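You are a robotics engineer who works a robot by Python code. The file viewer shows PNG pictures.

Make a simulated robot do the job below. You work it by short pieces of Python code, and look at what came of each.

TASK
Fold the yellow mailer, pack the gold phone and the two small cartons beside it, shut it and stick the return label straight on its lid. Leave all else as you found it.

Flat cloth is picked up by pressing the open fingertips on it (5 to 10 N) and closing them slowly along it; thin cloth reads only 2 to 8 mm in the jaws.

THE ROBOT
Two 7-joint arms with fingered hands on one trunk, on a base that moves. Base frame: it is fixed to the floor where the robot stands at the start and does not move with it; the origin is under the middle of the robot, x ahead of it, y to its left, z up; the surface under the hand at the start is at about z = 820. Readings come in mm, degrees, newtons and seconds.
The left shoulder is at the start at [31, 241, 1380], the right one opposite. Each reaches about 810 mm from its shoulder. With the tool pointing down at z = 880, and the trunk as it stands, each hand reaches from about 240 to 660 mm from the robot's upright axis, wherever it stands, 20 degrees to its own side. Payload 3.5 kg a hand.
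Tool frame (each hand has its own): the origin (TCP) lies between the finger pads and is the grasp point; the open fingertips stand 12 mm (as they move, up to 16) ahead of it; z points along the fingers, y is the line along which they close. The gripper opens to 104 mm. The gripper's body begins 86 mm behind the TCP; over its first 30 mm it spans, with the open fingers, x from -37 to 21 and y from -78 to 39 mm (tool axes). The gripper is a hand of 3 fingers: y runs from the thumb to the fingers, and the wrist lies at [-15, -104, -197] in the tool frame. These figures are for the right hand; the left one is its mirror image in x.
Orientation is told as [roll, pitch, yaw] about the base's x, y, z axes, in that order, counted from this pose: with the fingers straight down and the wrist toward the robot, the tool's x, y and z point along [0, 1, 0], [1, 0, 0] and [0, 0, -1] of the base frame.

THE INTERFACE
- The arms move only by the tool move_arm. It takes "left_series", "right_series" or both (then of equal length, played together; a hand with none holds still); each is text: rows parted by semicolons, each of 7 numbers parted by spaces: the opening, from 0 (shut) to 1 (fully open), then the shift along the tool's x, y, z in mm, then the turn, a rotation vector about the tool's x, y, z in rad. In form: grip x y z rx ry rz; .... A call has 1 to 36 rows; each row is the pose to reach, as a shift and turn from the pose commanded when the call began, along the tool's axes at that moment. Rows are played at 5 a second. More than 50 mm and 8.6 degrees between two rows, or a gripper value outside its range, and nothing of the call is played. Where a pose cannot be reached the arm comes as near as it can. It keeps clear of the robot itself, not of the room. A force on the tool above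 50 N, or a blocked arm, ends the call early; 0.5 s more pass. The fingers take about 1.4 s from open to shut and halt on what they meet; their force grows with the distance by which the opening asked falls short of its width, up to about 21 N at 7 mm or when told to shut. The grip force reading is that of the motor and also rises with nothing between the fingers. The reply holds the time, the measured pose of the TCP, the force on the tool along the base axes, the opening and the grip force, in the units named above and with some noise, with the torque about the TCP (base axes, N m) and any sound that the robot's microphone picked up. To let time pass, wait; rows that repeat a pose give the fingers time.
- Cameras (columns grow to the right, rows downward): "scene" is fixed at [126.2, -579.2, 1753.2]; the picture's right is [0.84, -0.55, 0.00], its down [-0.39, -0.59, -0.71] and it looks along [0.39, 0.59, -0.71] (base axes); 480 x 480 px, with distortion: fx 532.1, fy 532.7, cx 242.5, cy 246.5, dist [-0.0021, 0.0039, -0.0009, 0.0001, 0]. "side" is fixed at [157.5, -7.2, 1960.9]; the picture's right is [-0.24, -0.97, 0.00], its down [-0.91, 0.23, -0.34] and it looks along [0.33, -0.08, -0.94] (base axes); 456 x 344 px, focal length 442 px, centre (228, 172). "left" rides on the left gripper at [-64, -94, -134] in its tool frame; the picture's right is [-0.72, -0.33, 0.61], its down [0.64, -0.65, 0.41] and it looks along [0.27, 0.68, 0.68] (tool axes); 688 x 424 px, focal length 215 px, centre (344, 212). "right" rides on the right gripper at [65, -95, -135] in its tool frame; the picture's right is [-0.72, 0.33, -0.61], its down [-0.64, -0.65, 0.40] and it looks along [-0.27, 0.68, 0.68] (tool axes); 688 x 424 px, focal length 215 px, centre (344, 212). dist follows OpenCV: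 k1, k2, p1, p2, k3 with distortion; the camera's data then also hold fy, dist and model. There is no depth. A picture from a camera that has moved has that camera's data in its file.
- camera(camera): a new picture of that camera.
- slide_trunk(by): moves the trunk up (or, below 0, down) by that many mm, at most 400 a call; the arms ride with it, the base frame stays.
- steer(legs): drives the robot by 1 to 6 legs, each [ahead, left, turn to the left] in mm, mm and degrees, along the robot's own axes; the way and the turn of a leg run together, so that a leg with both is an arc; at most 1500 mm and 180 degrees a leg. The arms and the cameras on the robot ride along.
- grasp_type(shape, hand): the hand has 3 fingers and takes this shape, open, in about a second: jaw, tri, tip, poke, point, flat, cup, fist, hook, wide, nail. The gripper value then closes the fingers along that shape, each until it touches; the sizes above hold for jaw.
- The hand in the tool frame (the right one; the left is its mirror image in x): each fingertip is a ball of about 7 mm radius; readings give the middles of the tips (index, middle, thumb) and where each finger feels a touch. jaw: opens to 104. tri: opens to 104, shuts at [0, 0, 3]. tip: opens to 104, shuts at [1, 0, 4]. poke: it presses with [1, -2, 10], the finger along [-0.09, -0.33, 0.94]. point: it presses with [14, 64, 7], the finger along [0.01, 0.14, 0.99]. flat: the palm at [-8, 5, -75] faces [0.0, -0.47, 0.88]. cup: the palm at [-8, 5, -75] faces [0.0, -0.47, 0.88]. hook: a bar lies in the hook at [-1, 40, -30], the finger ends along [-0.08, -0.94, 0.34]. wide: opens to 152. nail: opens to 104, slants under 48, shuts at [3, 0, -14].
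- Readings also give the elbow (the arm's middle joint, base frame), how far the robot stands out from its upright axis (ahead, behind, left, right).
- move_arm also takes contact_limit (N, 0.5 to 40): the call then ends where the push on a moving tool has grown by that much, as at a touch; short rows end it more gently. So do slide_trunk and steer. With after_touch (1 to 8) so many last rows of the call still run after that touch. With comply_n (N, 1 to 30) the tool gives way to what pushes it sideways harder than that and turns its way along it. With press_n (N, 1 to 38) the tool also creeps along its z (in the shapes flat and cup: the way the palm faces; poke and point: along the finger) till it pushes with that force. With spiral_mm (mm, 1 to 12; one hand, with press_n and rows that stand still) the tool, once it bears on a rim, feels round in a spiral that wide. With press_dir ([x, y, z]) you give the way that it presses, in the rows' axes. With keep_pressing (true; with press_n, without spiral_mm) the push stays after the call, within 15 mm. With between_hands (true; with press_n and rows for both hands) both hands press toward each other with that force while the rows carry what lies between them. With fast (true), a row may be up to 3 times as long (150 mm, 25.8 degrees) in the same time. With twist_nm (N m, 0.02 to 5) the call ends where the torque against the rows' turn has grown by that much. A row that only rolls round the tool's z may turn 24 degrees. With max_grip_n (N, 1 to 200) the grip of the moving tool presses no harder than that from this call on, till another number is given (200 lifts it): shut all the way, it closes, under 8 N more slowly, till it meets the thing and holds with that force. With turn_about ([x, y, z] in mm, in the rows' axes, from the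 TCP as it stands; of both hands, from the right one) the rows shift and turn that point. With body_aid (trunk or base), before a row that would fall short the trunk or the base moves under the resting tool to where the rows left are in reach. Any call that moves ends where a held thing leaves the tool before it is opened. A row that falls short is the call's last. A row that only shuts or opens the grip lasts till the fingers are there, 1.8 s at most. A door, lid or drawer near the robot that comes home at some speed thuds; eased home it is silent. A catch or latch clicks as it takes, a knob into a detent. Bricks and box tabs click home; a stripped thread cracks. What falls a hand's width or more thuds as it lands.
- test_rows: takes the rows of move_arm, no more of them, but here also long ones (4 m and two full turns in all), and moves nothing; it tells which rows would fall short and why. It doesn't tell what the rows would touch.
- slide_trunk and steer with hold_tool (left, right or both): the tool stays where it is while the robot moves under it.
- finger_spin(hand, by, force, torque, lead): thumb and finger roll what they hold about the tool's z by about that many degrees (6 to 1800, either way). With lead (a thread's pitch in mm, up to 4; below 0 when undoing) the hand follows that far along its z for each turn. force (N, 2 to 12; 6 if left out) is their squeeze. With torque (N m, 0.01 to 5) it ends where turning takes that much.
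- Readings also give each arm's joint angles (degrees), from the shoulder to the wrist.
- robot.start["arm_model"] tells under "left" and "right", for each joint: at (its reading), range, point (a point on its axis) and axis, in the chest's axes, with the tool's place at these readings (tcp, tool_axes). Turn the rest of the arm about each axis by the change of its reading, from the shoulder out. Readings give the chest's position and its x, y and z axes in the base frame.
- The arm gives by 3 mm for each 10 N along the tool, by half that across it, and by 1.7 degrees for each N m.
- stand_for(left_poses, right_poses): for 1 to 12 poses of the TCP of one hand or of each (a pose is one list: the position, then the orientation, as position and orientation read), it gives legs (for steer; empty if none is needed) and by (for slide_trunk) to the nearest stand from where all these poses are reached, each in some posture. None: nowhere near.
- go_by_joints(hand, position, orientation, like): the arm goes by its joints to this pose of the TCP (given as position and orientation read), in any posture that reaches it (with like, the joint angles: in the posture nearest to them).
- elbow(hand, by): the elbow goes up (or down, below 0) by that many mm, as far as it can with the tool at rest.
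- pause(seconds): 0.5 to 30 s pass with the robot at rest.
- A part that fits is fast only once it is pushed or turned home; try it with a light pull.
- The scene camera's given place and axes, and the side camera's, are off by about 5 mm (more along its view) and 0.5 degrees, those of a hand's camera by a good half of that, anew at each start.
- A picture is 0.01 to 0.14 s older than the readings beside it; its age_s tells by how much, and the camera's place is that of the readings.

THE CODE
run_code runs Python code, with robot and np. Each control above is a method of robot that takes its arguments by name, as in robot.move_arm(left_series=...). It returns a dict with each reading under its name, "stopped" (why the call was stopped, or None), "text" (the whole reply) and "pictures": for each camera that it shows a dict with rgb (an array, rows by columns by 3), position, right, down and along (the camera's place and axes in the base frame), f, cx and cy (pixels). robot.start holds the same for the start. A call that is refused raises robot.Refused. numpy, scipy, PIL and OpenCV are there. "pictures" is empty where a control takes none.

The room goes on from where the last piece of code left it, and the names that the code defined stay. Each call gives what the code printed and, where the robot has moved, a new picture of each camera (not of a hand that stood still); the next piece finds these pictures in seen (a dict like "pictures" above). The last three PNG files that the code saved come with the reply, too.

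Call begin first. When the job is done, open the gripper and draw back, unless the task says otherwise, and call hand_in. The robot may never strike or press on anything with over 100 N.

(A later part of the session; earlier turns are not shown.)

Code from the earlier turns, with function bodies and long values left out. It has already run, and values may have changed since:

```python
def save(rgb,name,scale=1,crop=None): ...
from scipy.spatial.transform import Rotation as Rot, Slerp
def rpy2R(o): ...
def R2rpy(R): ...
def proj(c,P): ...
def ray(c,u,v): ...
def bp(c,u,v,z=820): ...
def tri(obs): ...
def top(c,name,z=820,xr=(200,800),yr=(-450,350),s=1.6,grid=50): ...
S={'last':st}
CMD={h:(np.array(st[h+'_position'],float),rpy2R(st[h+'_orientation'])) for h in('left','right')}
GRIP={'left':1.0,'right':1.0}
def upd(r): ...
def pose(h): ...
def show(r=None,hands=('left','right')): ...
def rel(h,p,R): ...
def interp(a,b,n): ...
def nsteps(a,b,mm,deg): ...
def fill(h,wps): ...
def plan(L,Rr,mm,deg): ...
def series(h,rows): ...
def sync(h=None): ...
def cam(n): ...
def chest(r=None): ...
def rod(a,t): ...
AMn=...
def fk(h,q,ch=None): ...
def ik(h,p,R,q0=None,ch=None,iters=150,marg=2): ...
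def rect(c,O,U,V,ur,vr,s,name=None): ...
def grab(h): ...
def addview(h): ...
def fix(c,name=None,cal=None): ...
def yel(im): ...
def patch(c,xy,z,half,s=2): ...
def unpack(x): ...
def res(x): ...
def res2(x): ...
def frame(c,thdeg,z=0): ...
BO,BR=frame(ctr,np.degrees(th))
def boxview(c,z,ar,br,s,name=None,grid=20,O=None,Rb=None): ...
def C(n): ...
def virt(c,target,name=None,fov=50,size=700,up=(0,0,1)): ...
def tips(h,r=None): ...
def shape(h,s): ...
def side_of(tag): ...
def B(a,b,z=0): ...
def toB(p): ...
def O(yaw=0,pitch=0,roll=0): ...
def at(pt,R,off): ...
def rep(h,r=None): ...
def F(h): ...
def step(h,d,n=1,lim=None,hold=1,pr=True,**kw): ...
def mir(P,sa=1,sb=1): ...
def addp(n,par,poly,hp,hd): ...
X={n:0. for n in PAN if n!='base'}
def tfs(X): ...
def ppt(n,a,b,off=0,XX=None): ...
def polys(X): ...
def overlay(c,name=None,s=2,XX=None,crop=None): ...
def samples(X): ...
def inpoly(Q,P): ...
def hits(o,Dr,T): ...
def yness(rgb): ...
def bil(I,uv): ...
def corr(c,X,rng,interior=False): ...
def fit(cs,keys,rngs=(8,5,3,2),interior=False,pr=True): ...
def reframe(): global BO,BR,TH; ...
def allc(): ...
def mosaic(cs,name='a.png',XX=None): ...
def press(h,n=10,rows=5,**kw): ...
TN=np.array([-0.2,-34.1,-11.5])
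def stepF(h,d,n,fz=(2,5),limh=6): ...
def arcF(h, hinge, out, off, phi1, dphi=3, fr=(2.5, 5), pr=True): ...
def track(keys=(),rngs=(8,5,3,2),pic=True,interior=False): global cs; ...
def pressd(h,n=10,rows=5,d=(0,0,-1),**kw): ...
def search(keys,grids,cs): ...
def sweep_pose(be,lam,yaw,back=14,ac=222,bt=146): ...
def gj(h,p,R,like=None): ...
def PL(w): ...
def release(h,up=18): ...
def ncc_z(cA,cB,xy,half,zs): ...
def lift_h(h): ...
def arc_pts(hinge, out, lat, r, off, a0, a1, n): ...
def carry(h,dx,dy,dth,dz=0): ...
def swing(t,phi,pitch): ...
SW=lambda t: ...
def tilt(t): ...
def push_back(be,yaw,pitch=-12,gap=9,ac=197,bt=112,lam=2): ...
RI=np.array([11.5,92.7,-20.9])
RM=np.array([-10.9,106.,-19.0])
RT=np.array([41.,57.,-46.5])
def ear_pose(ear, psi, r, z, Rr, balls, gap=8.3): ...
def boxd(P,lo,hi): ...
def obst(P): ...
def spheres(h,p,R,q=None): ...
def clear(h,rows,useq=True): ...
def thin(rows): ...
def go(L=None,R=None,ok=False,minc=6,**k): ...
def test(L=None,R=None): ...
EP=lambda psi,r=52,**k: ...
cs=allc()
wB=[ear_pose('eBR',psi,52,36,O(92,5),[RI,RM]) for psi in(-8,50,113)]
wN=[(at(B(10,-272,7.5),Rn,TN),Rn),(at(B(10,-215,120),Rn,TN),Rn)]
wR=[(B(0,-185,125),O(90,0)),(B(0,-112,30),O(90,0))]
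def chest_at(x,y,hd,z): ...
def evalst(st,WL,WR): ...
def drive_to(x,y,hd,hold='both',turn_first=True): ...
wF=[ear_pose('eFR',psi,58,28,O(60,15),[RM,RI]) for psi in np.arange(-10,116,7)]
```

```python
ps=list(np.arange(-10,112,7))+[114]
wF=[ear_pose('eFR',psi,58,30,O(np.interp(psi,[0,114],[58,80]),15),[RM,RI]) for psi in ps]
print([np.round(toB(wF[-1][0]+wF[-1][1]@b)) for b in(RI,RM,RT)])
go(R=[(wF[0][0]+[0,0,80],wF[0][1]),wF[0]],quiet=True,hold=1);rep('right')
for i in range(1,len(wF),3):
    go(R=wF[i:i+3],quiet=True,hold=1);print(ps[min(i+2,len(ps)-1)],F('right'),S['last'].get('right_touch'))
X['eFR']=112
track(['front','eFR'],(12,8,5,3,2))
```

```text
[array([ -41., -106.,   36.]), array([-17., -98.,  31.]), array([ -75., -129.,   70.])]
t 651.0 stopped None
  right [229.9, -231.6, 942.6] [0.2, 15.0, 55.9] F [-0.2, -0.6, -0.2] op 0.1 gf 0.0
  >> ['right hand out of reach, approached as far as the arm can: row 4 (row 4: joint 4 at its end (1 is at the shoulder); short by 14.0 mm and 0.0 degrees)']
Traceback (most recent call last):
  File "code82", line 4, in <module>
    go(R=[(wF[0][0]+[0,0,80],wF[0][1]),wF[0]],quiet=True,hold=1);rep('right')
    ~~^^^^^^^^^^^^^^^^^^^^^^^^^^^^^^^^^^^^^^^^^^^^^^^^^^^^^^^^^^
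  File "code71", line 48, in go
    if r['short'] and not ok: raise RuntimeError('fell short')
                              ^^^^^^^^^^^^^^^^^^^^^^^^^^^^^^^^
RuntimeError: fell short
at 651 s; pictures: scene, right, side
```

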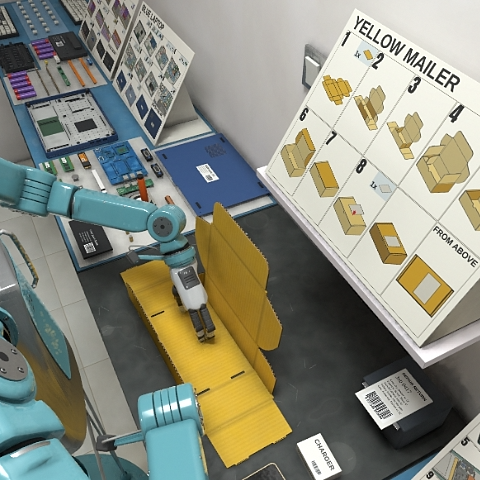

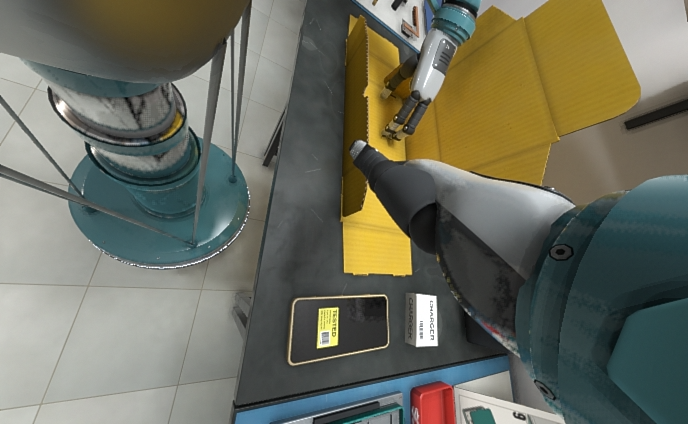

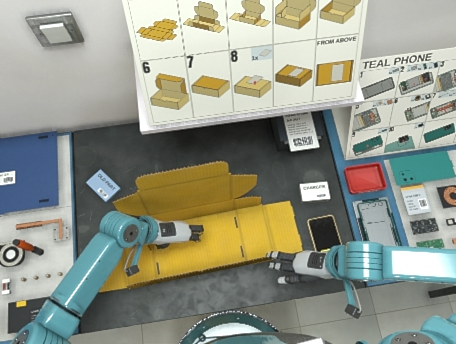

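```python
rep('right');print(GRIP,S['last']['right_fingertips'],S['last']['right_shape'],S['last']['right_joint angles'])
test(R=[wF[0]]+wF[1:])
```

```text
right tcp [-145.6 -246.9  122.1] tips [[-104.7, -159.3, 117.8], [-80.7, -160.9, 114.2], [-144.5, -169.2, 153.6]] F [-0.2 -0.6 -0.2] op 0.1 {}
{'left': np.float64(0.75), 'right': np.float64(1.0)} [[10.7, 94.0, -20.7], [-10.7, 105.6, -20.2], [39.6, 56.6, -47.6]] flat [36.1, 75.7, -73.8, 143.7, 43.6, -57.0, 17.0]
right clearance (75.5, 'table', 'palm', 2)
['every row is in reach']
at 651 s; pictures: scene, side
```

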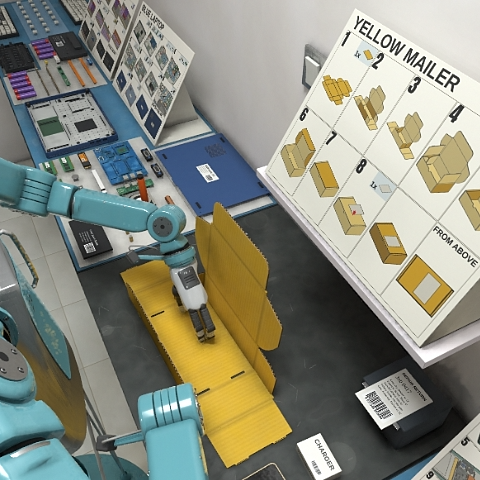

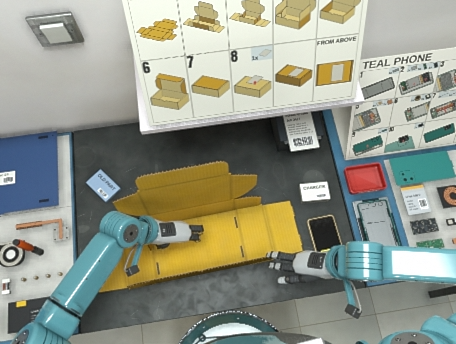

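```python
go(R=[(wF[0][0]+[0,0,50],wF[0][1]),wF[0]],quiet=True,hold=1);rep('right')
for i in range(1,len(wF),3):
    go(R=wF[i:i+3],quiet=True,hold=1);print(ps[min(i+2,len(ps)-1)],F('right'),S['last'].get('right_touch'))
X['eFR']=112
track(['front','eFR'],(12,8,5,3,2))
```

```text
right tcp [-159.4 -252.3   40.5] tips [[-117.4, -165.1, 36.2], [-93.4, -167.1, 32.6], [-157.3, -174.6, 72.0]] F [-0.2  0.7  0.5] op 0.1 {}
11 [-0.3 -0.4 -0.2] [None, [-14.6, 114.3, -18.2], None]
32 [-0.5 -1.3 -0.1] [None, [-15.2, 111.3, -15.9], None]
53 [ 0.2 -0.9  0.9] [None, [-15.9, 115.0, -21.0], None]
74 [-0.4 -0.7 -1.3] [None, [-11.5, 111.1, -23.4], None]
95 [0.3 0.5 0.6] [None, [-7.7, 113.2, -19.5], None]
114 [ 0.9 -0.5 -0.4] [[15.8, 101.6, -22.0], None, None]
fit {'x': 388.1, 'y': 8.4, 'th': -2.7, 'front': 84.6, 'eFR': 123.1} [234, 226, 111, 127] med 0.5
at 661 s; pictures: scene, right, side, a.png
```

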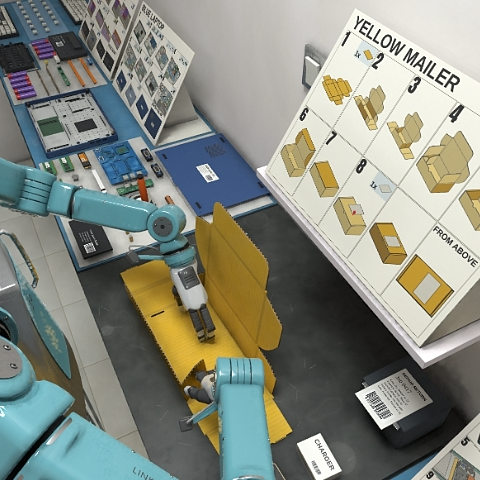

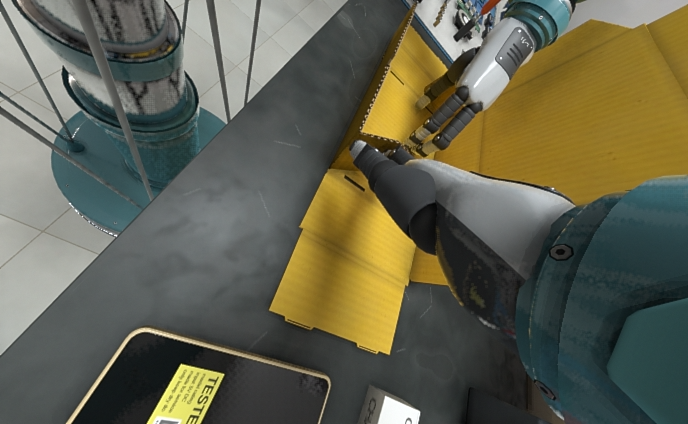

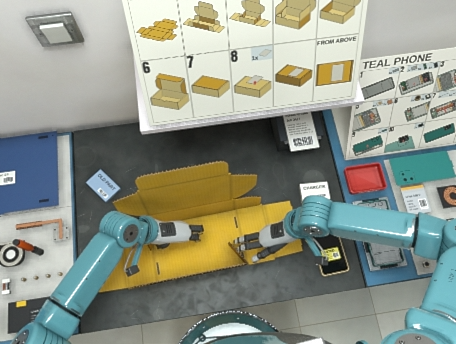

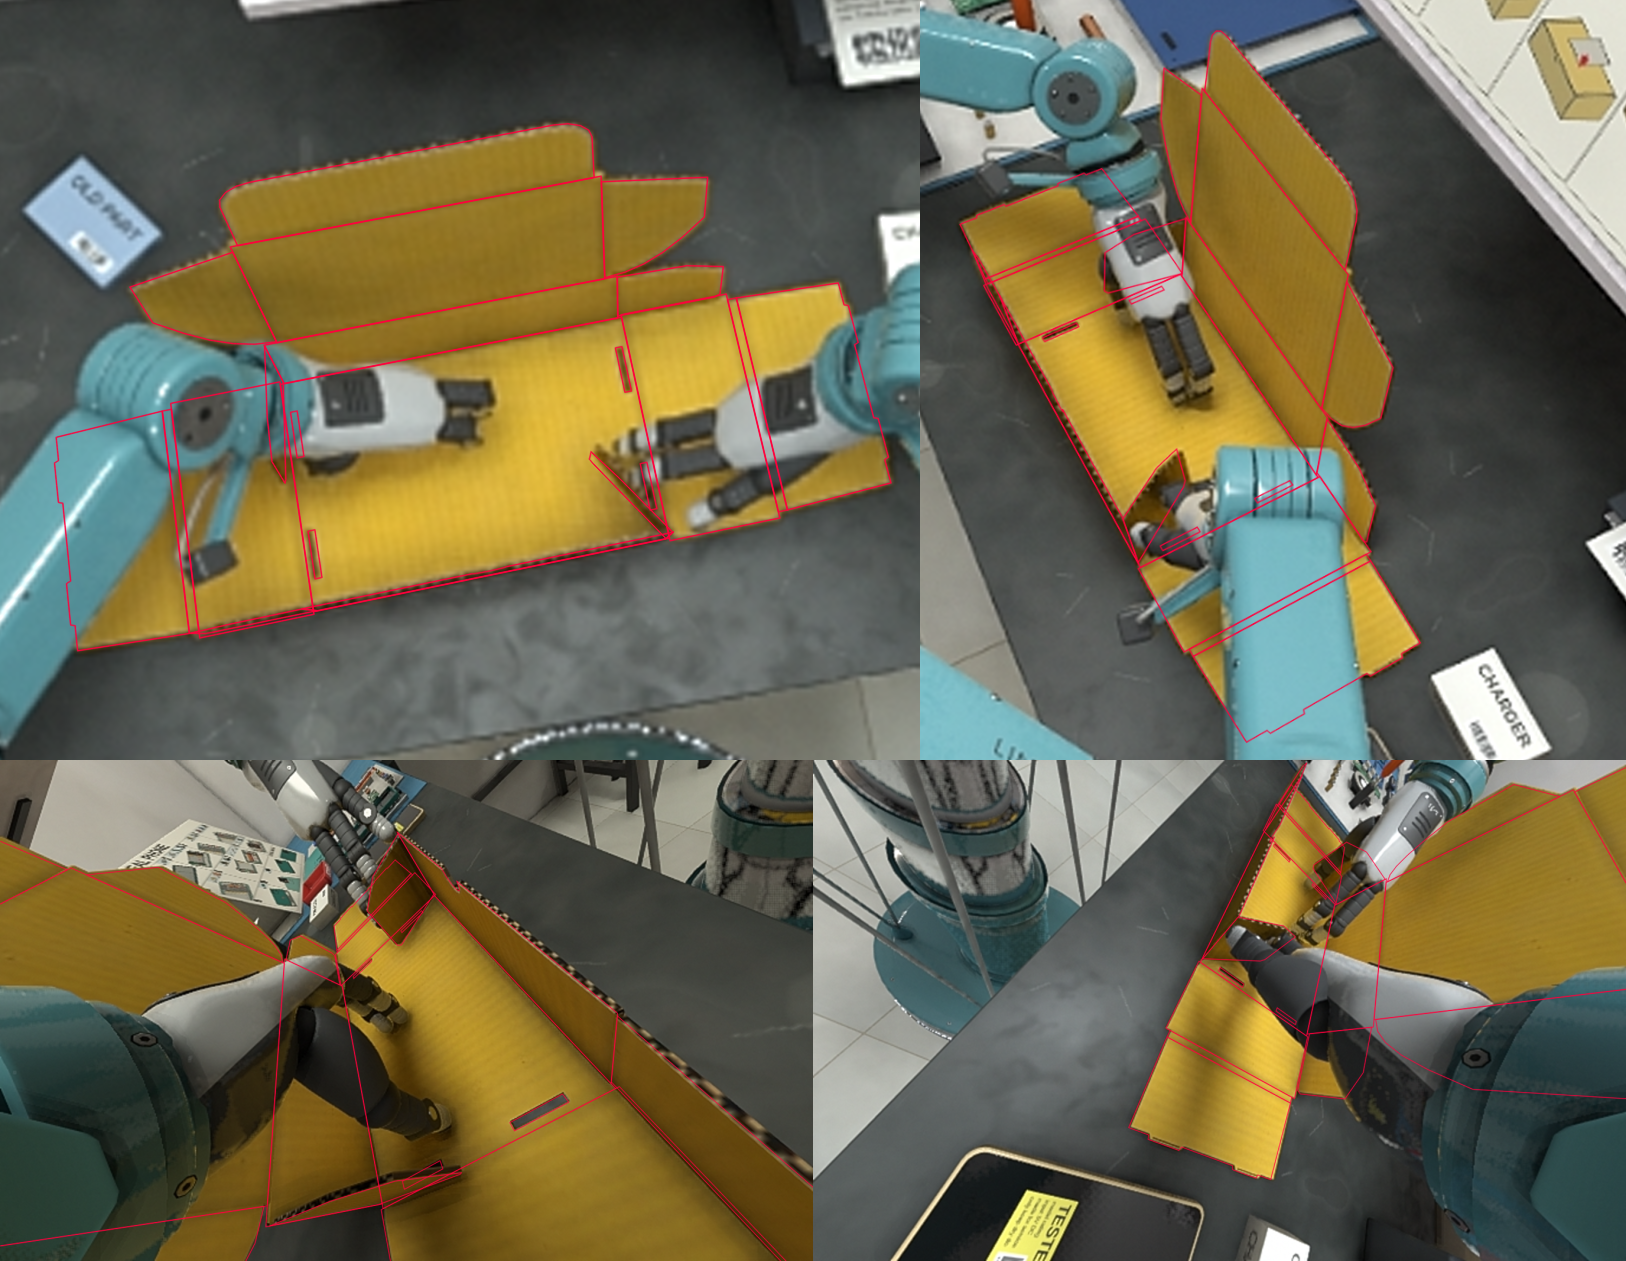

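```python
p,R=CMD['right']
go(R=[(p+BR@[8,-25,0],),(p+BR@[20,-60,5],),(B(10,-290,70),O(92,5))],quiet=True,hold=1)
X['eFR']=93;X['front']=88
track(['front','eFR','back','lid','eBL'],(12,8,5,3,2));reframe()
wB=[ear_pose('eBR',psi,52,36,O(92,5),[RI,RM]) for psi in np.arange(-18,114,7)]
print([np.round(toB(wB[0][0]+wB[0][1]@b)) for b in(RI,RM,RT)])
print([np.round(toB(wB[-1][0]+wB[-1][1]@b)) for b in(RI,RM,RT)])
test(R=[(wB[0][0]+BR@[0,-50,15],wB[0][1])]+wB)
```

```text
fit {'x': 389.8, 'y': 8.6, 'th': -3.1, 'front': 82.9, 'eFR': 85.4, 'back': 86.1, 'lid': -3.3, 'eBL': 85.1} [276, 230, 140, 198] med 0.48
[array([  98., -159.,   37.]), array([ 120., -145.,   34.]), array([  70., -193.,   66.])]
[array([  16., -123.,   37.]), array([  38., -109.,   34.]), array([ -12., -157.,   66.])]
right clearance (31.7, 'shelf', 'wrist', 2)
['every row is in reach']
at 662 s; pictures: scene, right, side, a.png
```

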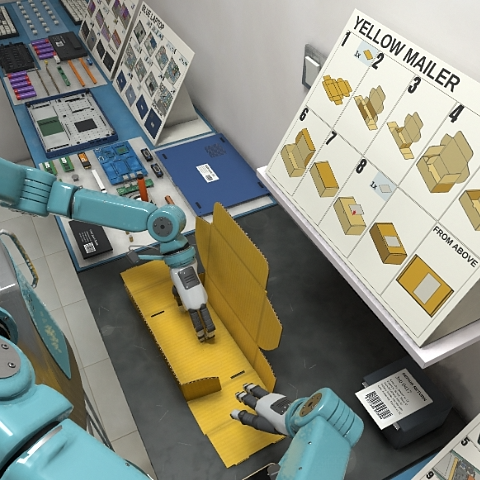

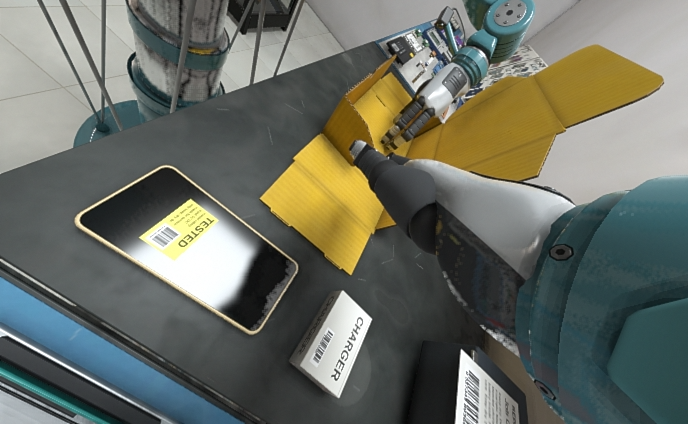

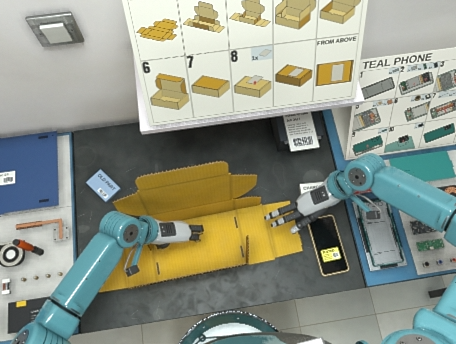

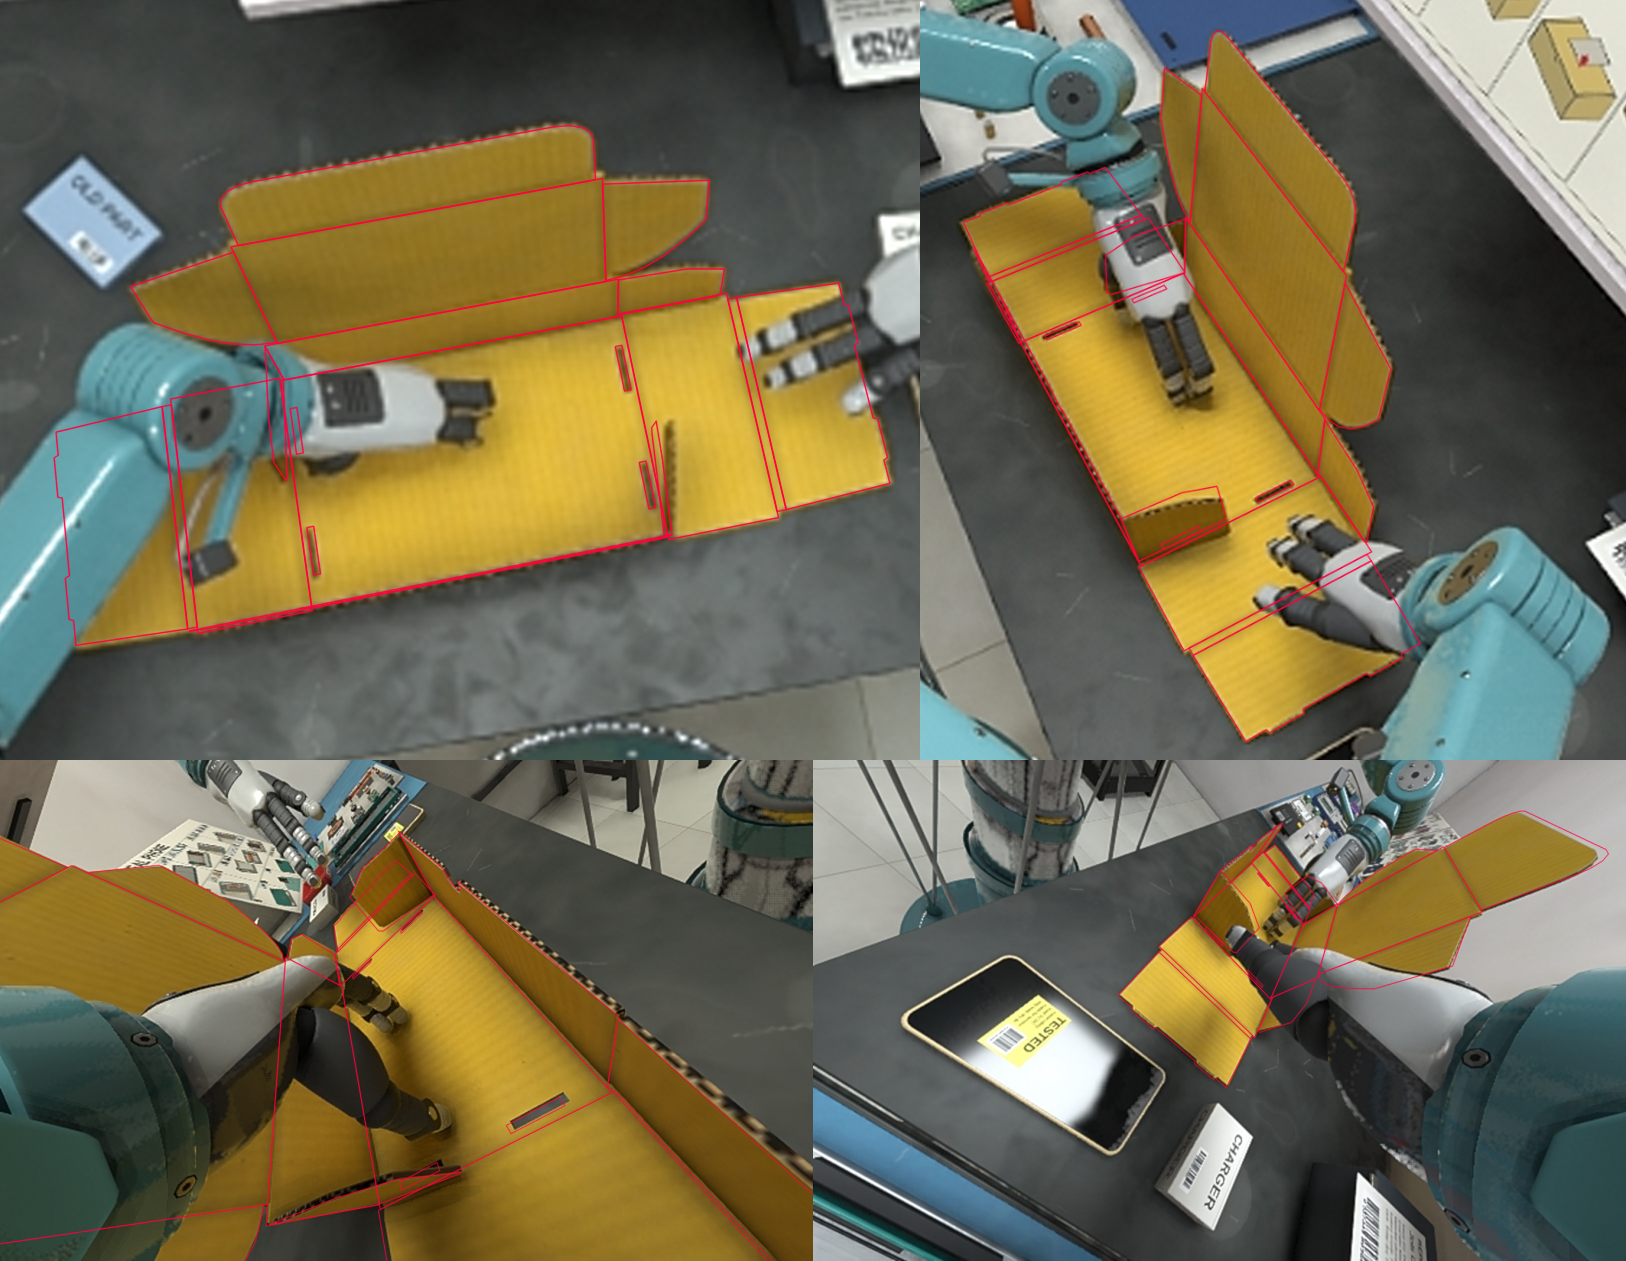

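```python
X.update(x=387.6,y=8.2,th=-2.75,eFR=76,front=83,back=83.5,lid=-0.5)
fit(cs,['front','eFR'],(5,3,2));fit(cs,['x','y','th','front','eFR','back','lid'],(3,2,2));reframe()
wF=[ear_pose('eFR',psi,54,30,O(80,15),[RM,RI]) for psi in(60,75,90,105,114)]
go(R=[(wF[0][0]+BR@[0,-20,10],wF[0][1])]+wF,quiet=True,hold=1);rep('right')
upd(robot.pause(seconds=8))
X['eFR']=120;cs=allc();fit(cs,['front','eFR'],(8,5,3,2))
p,R=CMD['right']
go(R=[(p+BR@[8,-25,0],),(p+BR@[20,-60,5],),(B(10,-290,70),O(92,5))],quiet=True,hold=1)
upd(robot.pause(seconds=2))
X['eFR']=87;X['front']=83
cs=allc();fit(cs,['front','eFR'],(12,8,5,3,2));mosaic(cs)
```

```text
fit {'front': 85.0, 'eFR': 80.4} [244, 263, 136, 196] med 0.5
fit {'x': 389.7, 'y': 8.5, 'th': -3.1, 'front': 83.2, 'eFR': 85.0, 'back': 86.0, 'lid': -3.2} [261, 211, 137, 203] med 0.47
right tcp [ -51.5 -203.8   41.2] tips [[-43.8, -105.8, 39.2], [-21.5, -100.1, 33.3], [-78.4, -130.7, 72.3]] F [-0.1 -0.9 -1.4] op 96.2 {'right_touch': [[16.0, 103.4, -22.3], None, None]}
fit {'front': 82.1, 'eFR': 121.9} [255, 231, 122, 125] med 0.46
fit {'front': 82.2, 'eFR': 97.8} [256, 265, 139, 201] med 0.5
at 676 s; pictures: scene, right, side, a.png
```

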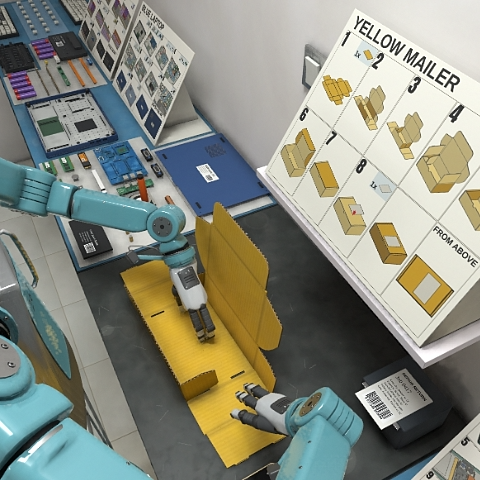

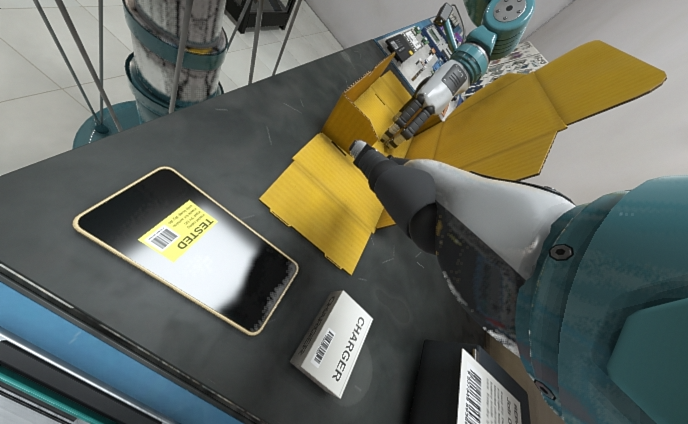

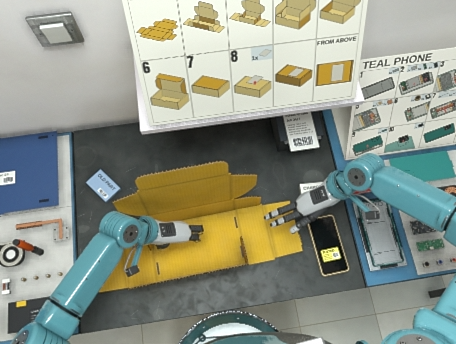

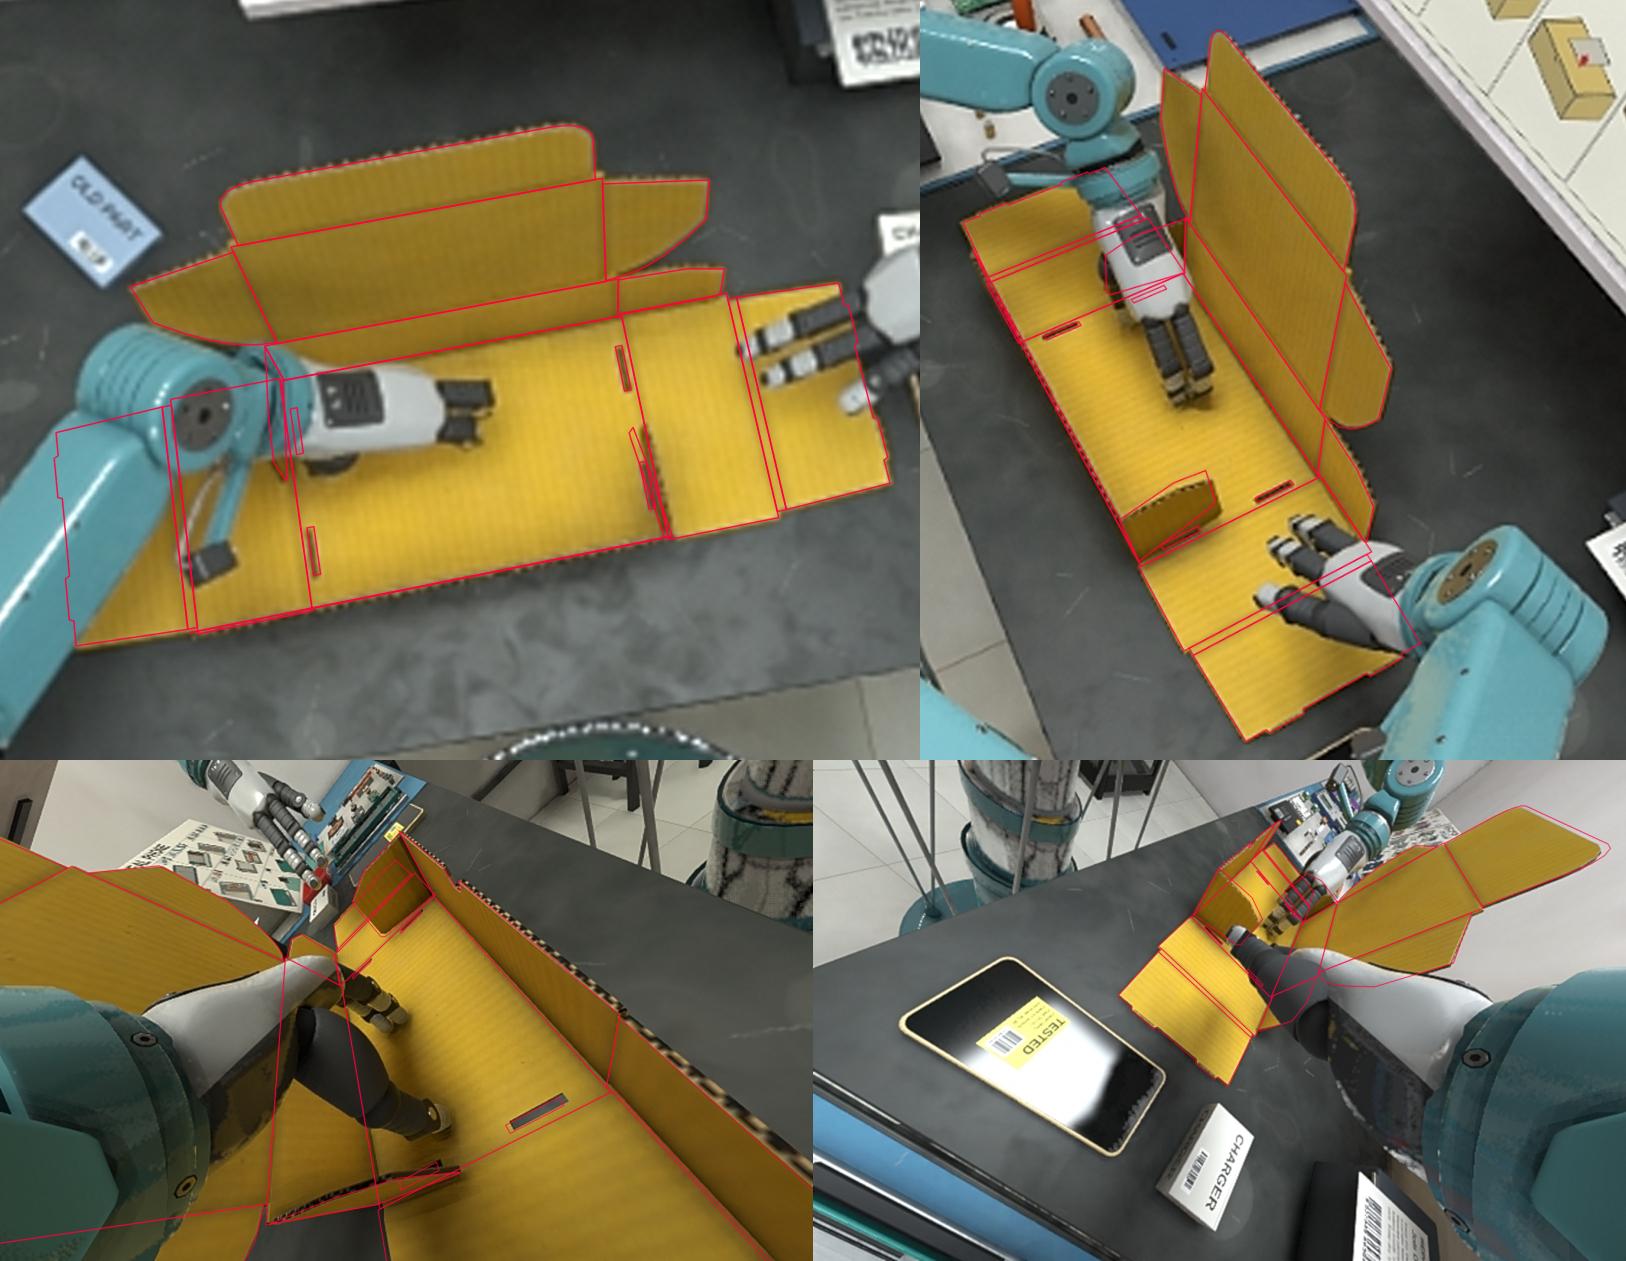

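```python
X.update(x=387.6,y=8.2,th=-2.75,eFR=90,front=84,back=83.5,lid=-0.5)
c3=[c for c in cs if c['name']!='right'];fit(c3,['x','y','th','front','back','lid'],(4,3,2));reframe()
ps=list(np.arange(-18,112,7))+[113]
wB=[ear_pose('eBR',psi,52,36,O(92,5),[RI,RM]) for psi in ps]
go(R=[(wB[0][0]+BR@[0,-55,15],wB[0][1]),wB[0]],quiet=True,hold=1);rep('right')
for i in range(1,len(wB),3):
    go(R=wB[i:i+3],quiet=True,hold=1);print(ps[min(i+2,len(ps)-1)],F('right'),S['last'].get('right_touch'))
X['eBR']=115
cs=allc();c3=[c for c in cs if c['name']!='right'];fit(c3,['back','lid','eBR'],(8,5,3,2));mosaic(cs)
```

```text
fit {'x': 389.3, 'y': 8.5, 'th': -3.1, 'front': 82.4, 'back': 85.5, 'lid': -2.5} [261, 270, 137] med 0.44
  !! right off by 3.3 mm 0.4 deg [-2.5  0.4  2.1]
right tcp [ 110.5 -252.4   26.4] tips [[95.7, -153.8, 42.1], [119.7, -144.7, 37.2], [69.1, -192.8, 68.5]] F [-0.   0.3  0.1] op 0.2 {}
  !! right off by 3.0 mm 0.6 deg [-1.4 -0.5  2.6]
3 [ 0.2 -0.2 -0.2] [[19.1, 84.7, -38.3], None, None]
24 [ 2.7  0.3 -1. ] [[14.7, 103.3, -23.2], None, None]
45 [ 1.6 -1.4 -0.4] [[16.3, 102.8, -22.0], None, None]
66 [ 1.3  0.4 -0.2] [[16.5, 105.3, -24.0], None, None]
87 [ 0.3 -0.6  0. ] [None, [-6.2, 112.7, -17.0], None]
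108 [ 0.2 -1.3 -0.7] [None, [-15.1, 114.6, -18.8], None]
113 [-0.4 -1.3 -0.1] [None, [-14.7, 115.0, -20.5], None]
fit {'back': 87.1, 'lid': -1.9, 'eBR': 109.6} [283, 241, 109] med 0.49
at 687 s; pictures: scene, right, side, a.png
```

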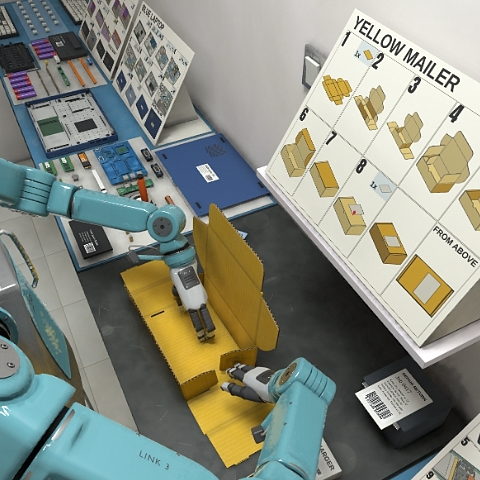

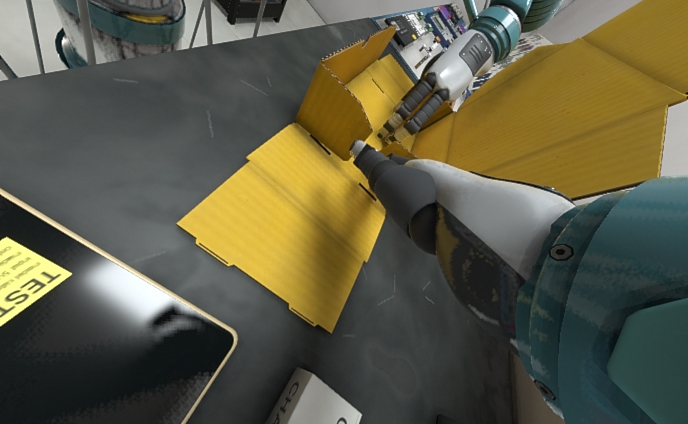

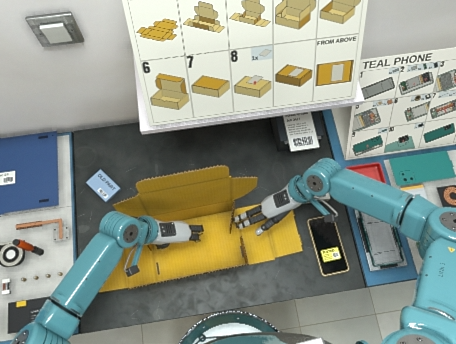

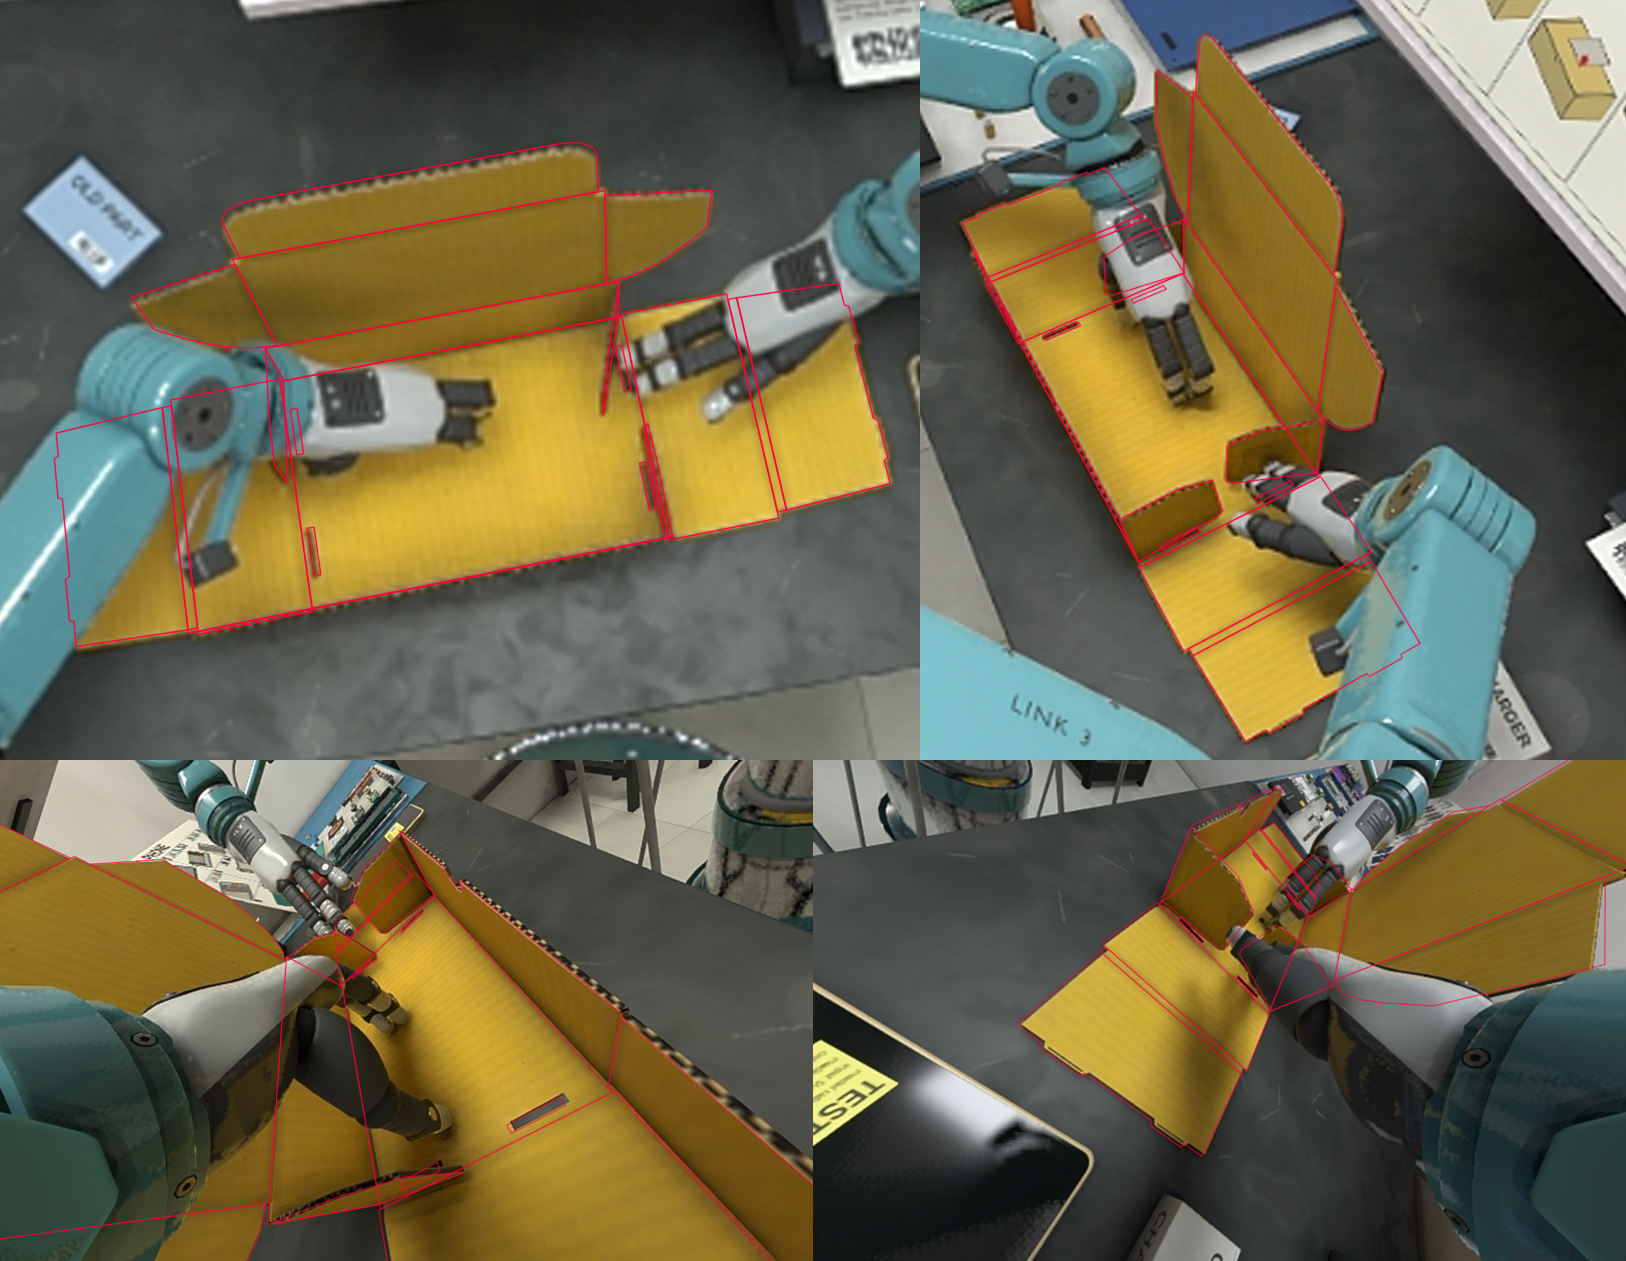

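```python
X.update(x=387.8,y=8.2,th=-2.8);reframe()
step('right',[0,6,0]);upd(robot.pause(seconds=8))
X['eBR']=119
cs=allc();c3=[c for c in cs if c['name']!='right'];fit(c3,['back','lid','eBR'],(5,3,2))
p,R=CMD['right']
go(R=[(p+BR@[-5,-25,0],),(p+BR@[-10,-70,15],),(B(10,-290,80),O(92,5))],quiet=True,hold=1)
upd(robot.pause(seconds=3))
X['eBR']=87;X['back']=84
cs=allc();c3=[c for c in cs if c['name']!='right'];fit(c3,['back','lid','eBR','front'],(5,3,2));mosaic(cs)
```

```text
cmd [  30.1 -206.4   24.3] meas [  28.8 -207.5   25.1] F [-0.2 -0.5 -0.1] [[None, [-14.9, 114.5, -20.5], None]]
fit {'back': 81.7, 'lid': -0.4, 'eBR': 124.1} [272, 167, 121] med 0.49
fit {'back': 81.8, 'lid': -0.9, 'eBR': 94.4, 'front': 83.9} [268, 229, 126] med 0.45
at 700 s; pictures: scene, right, side, a.png
```

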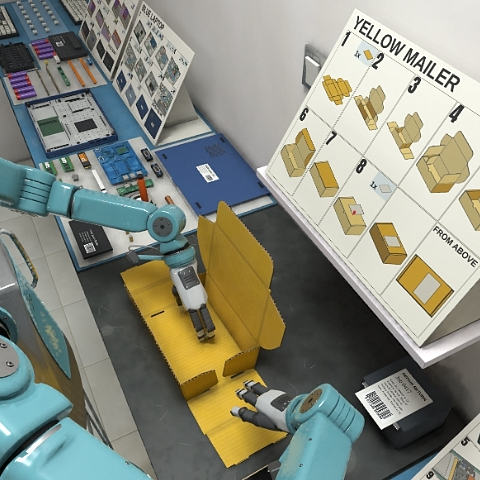

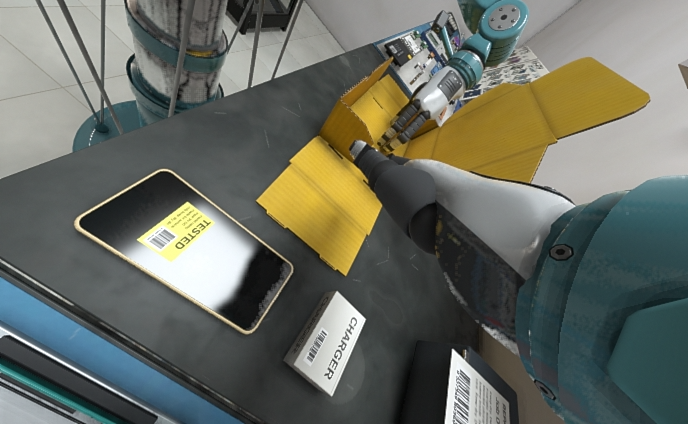

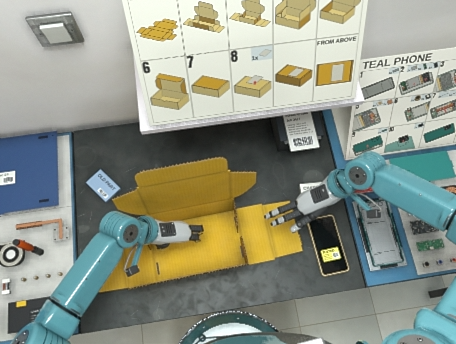

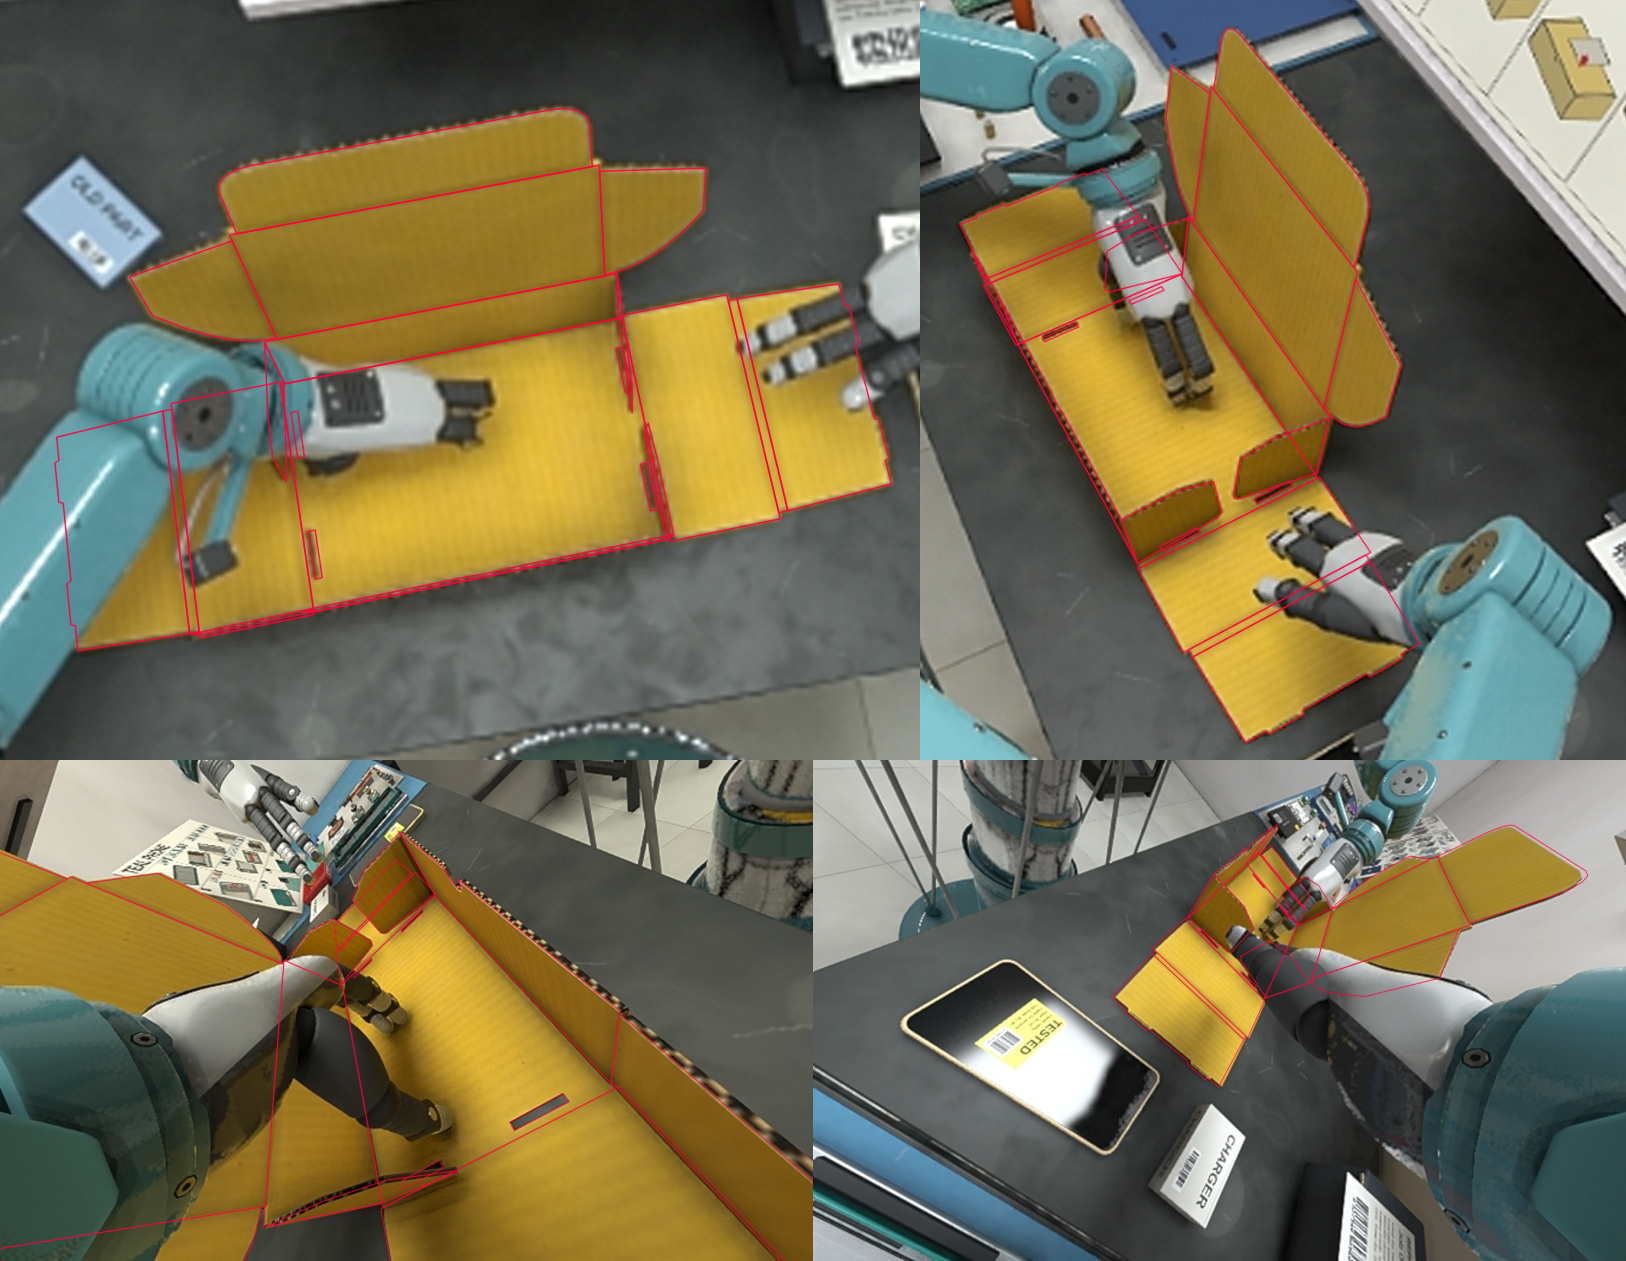

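```python
X['eFR']=90
go(R=[(B(10,-260,90),O(115,-9))],quiet=True)
shape('right','nail');sync('right')
Rn=O(115,-9)
go(R=[(at(B(16,-275,50),Rn,TN),Rn,0.5)],quiet=True,hold=4);rep('right')
go(R=[(at(B(16,-275,13),Rn,TN),Rn,0.5)],quiet=True,mm=10,hold=2);rep('right')
r=step('right',[0,0,-1],9,lim=3)
rep('right')
cs=allc();d={c['name']:c for c in cs}
virt(d['right'],B(16,-266,3),'a.png',fov=40)
```

```text
!! right off by 3.2 mm 0.3 deg [-2.5  0.2  2. ]
right tcp [   3.7 -242.5   43.7] tips [[-9.7, -214.2, 58.9], [16.2, -248.1, 90.0], [18.8, -274.0, 48.8]] F [-0.1  0.4  0.7] op 52.9 {'right_mean force': [0.14, -0.03, -0.18]}
right tcp [   3.6 -242.8    6.3] tips [[-9.7, -214.5, 21.5], [16.3, -249.5, 51.6], [18.9, -275.0, 12.9]] F [0.4 0.9 0.3] op 52.5 {'right_mean force': [0.04, 0.01, 0.01]}
 cmd [   0.8 -242.9    6. ] meas [   2.8 -243.5    5.7] F [-0.1  0.5  0. ] []
 cmd [   0.8 -242.9    5. ] meas [   3.4 -243.6    3.8] F [-0.2 -0.1  0.1] []
 cmd [   0.8 -242.9    4. ] meas [   2.4 -243.     1.7] F [-0.6 -0.9  0.6] []
 cmd [   0.8 -242.9    3. ] meas [   2.4 -244.3    2.7] F [-0.6 -0.5 -0.5] []
 cmd [   0.8 -242.9    2. ] meas [   3.7 -243.3    1.7] F [-0.4 -0.   0.8] [[None, None, [-2.0, -29.6, -3.1]]]
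 cmd [   0.8 -242.9    1. ] meas [   3.5 -243.3    1.4] F [-0.4 -1.   2.4] [[None, None, [-2.9, -30.5, -3.0]]]
 cmd [   0.8 -242.9   -0. ] meas [   1.7 -243.4    0.3] F [-1.4 -0.3  2.8] [[None, None, [-4.0, -29.3, -3.6]]]
right tcp [   1.7 -243.4    0.3] tips [[-11.6, -215.0, 15.5], [14.4, -250.0, 45.6], [16.7, -274.5, 7.5]] F [-1.4 -0.3  2.8] op 51.5 {'right_touch': [None, None, [-4.0, -29.3, -3.6]]}
at 710 s; pictures: scene, right, side, a.png
```

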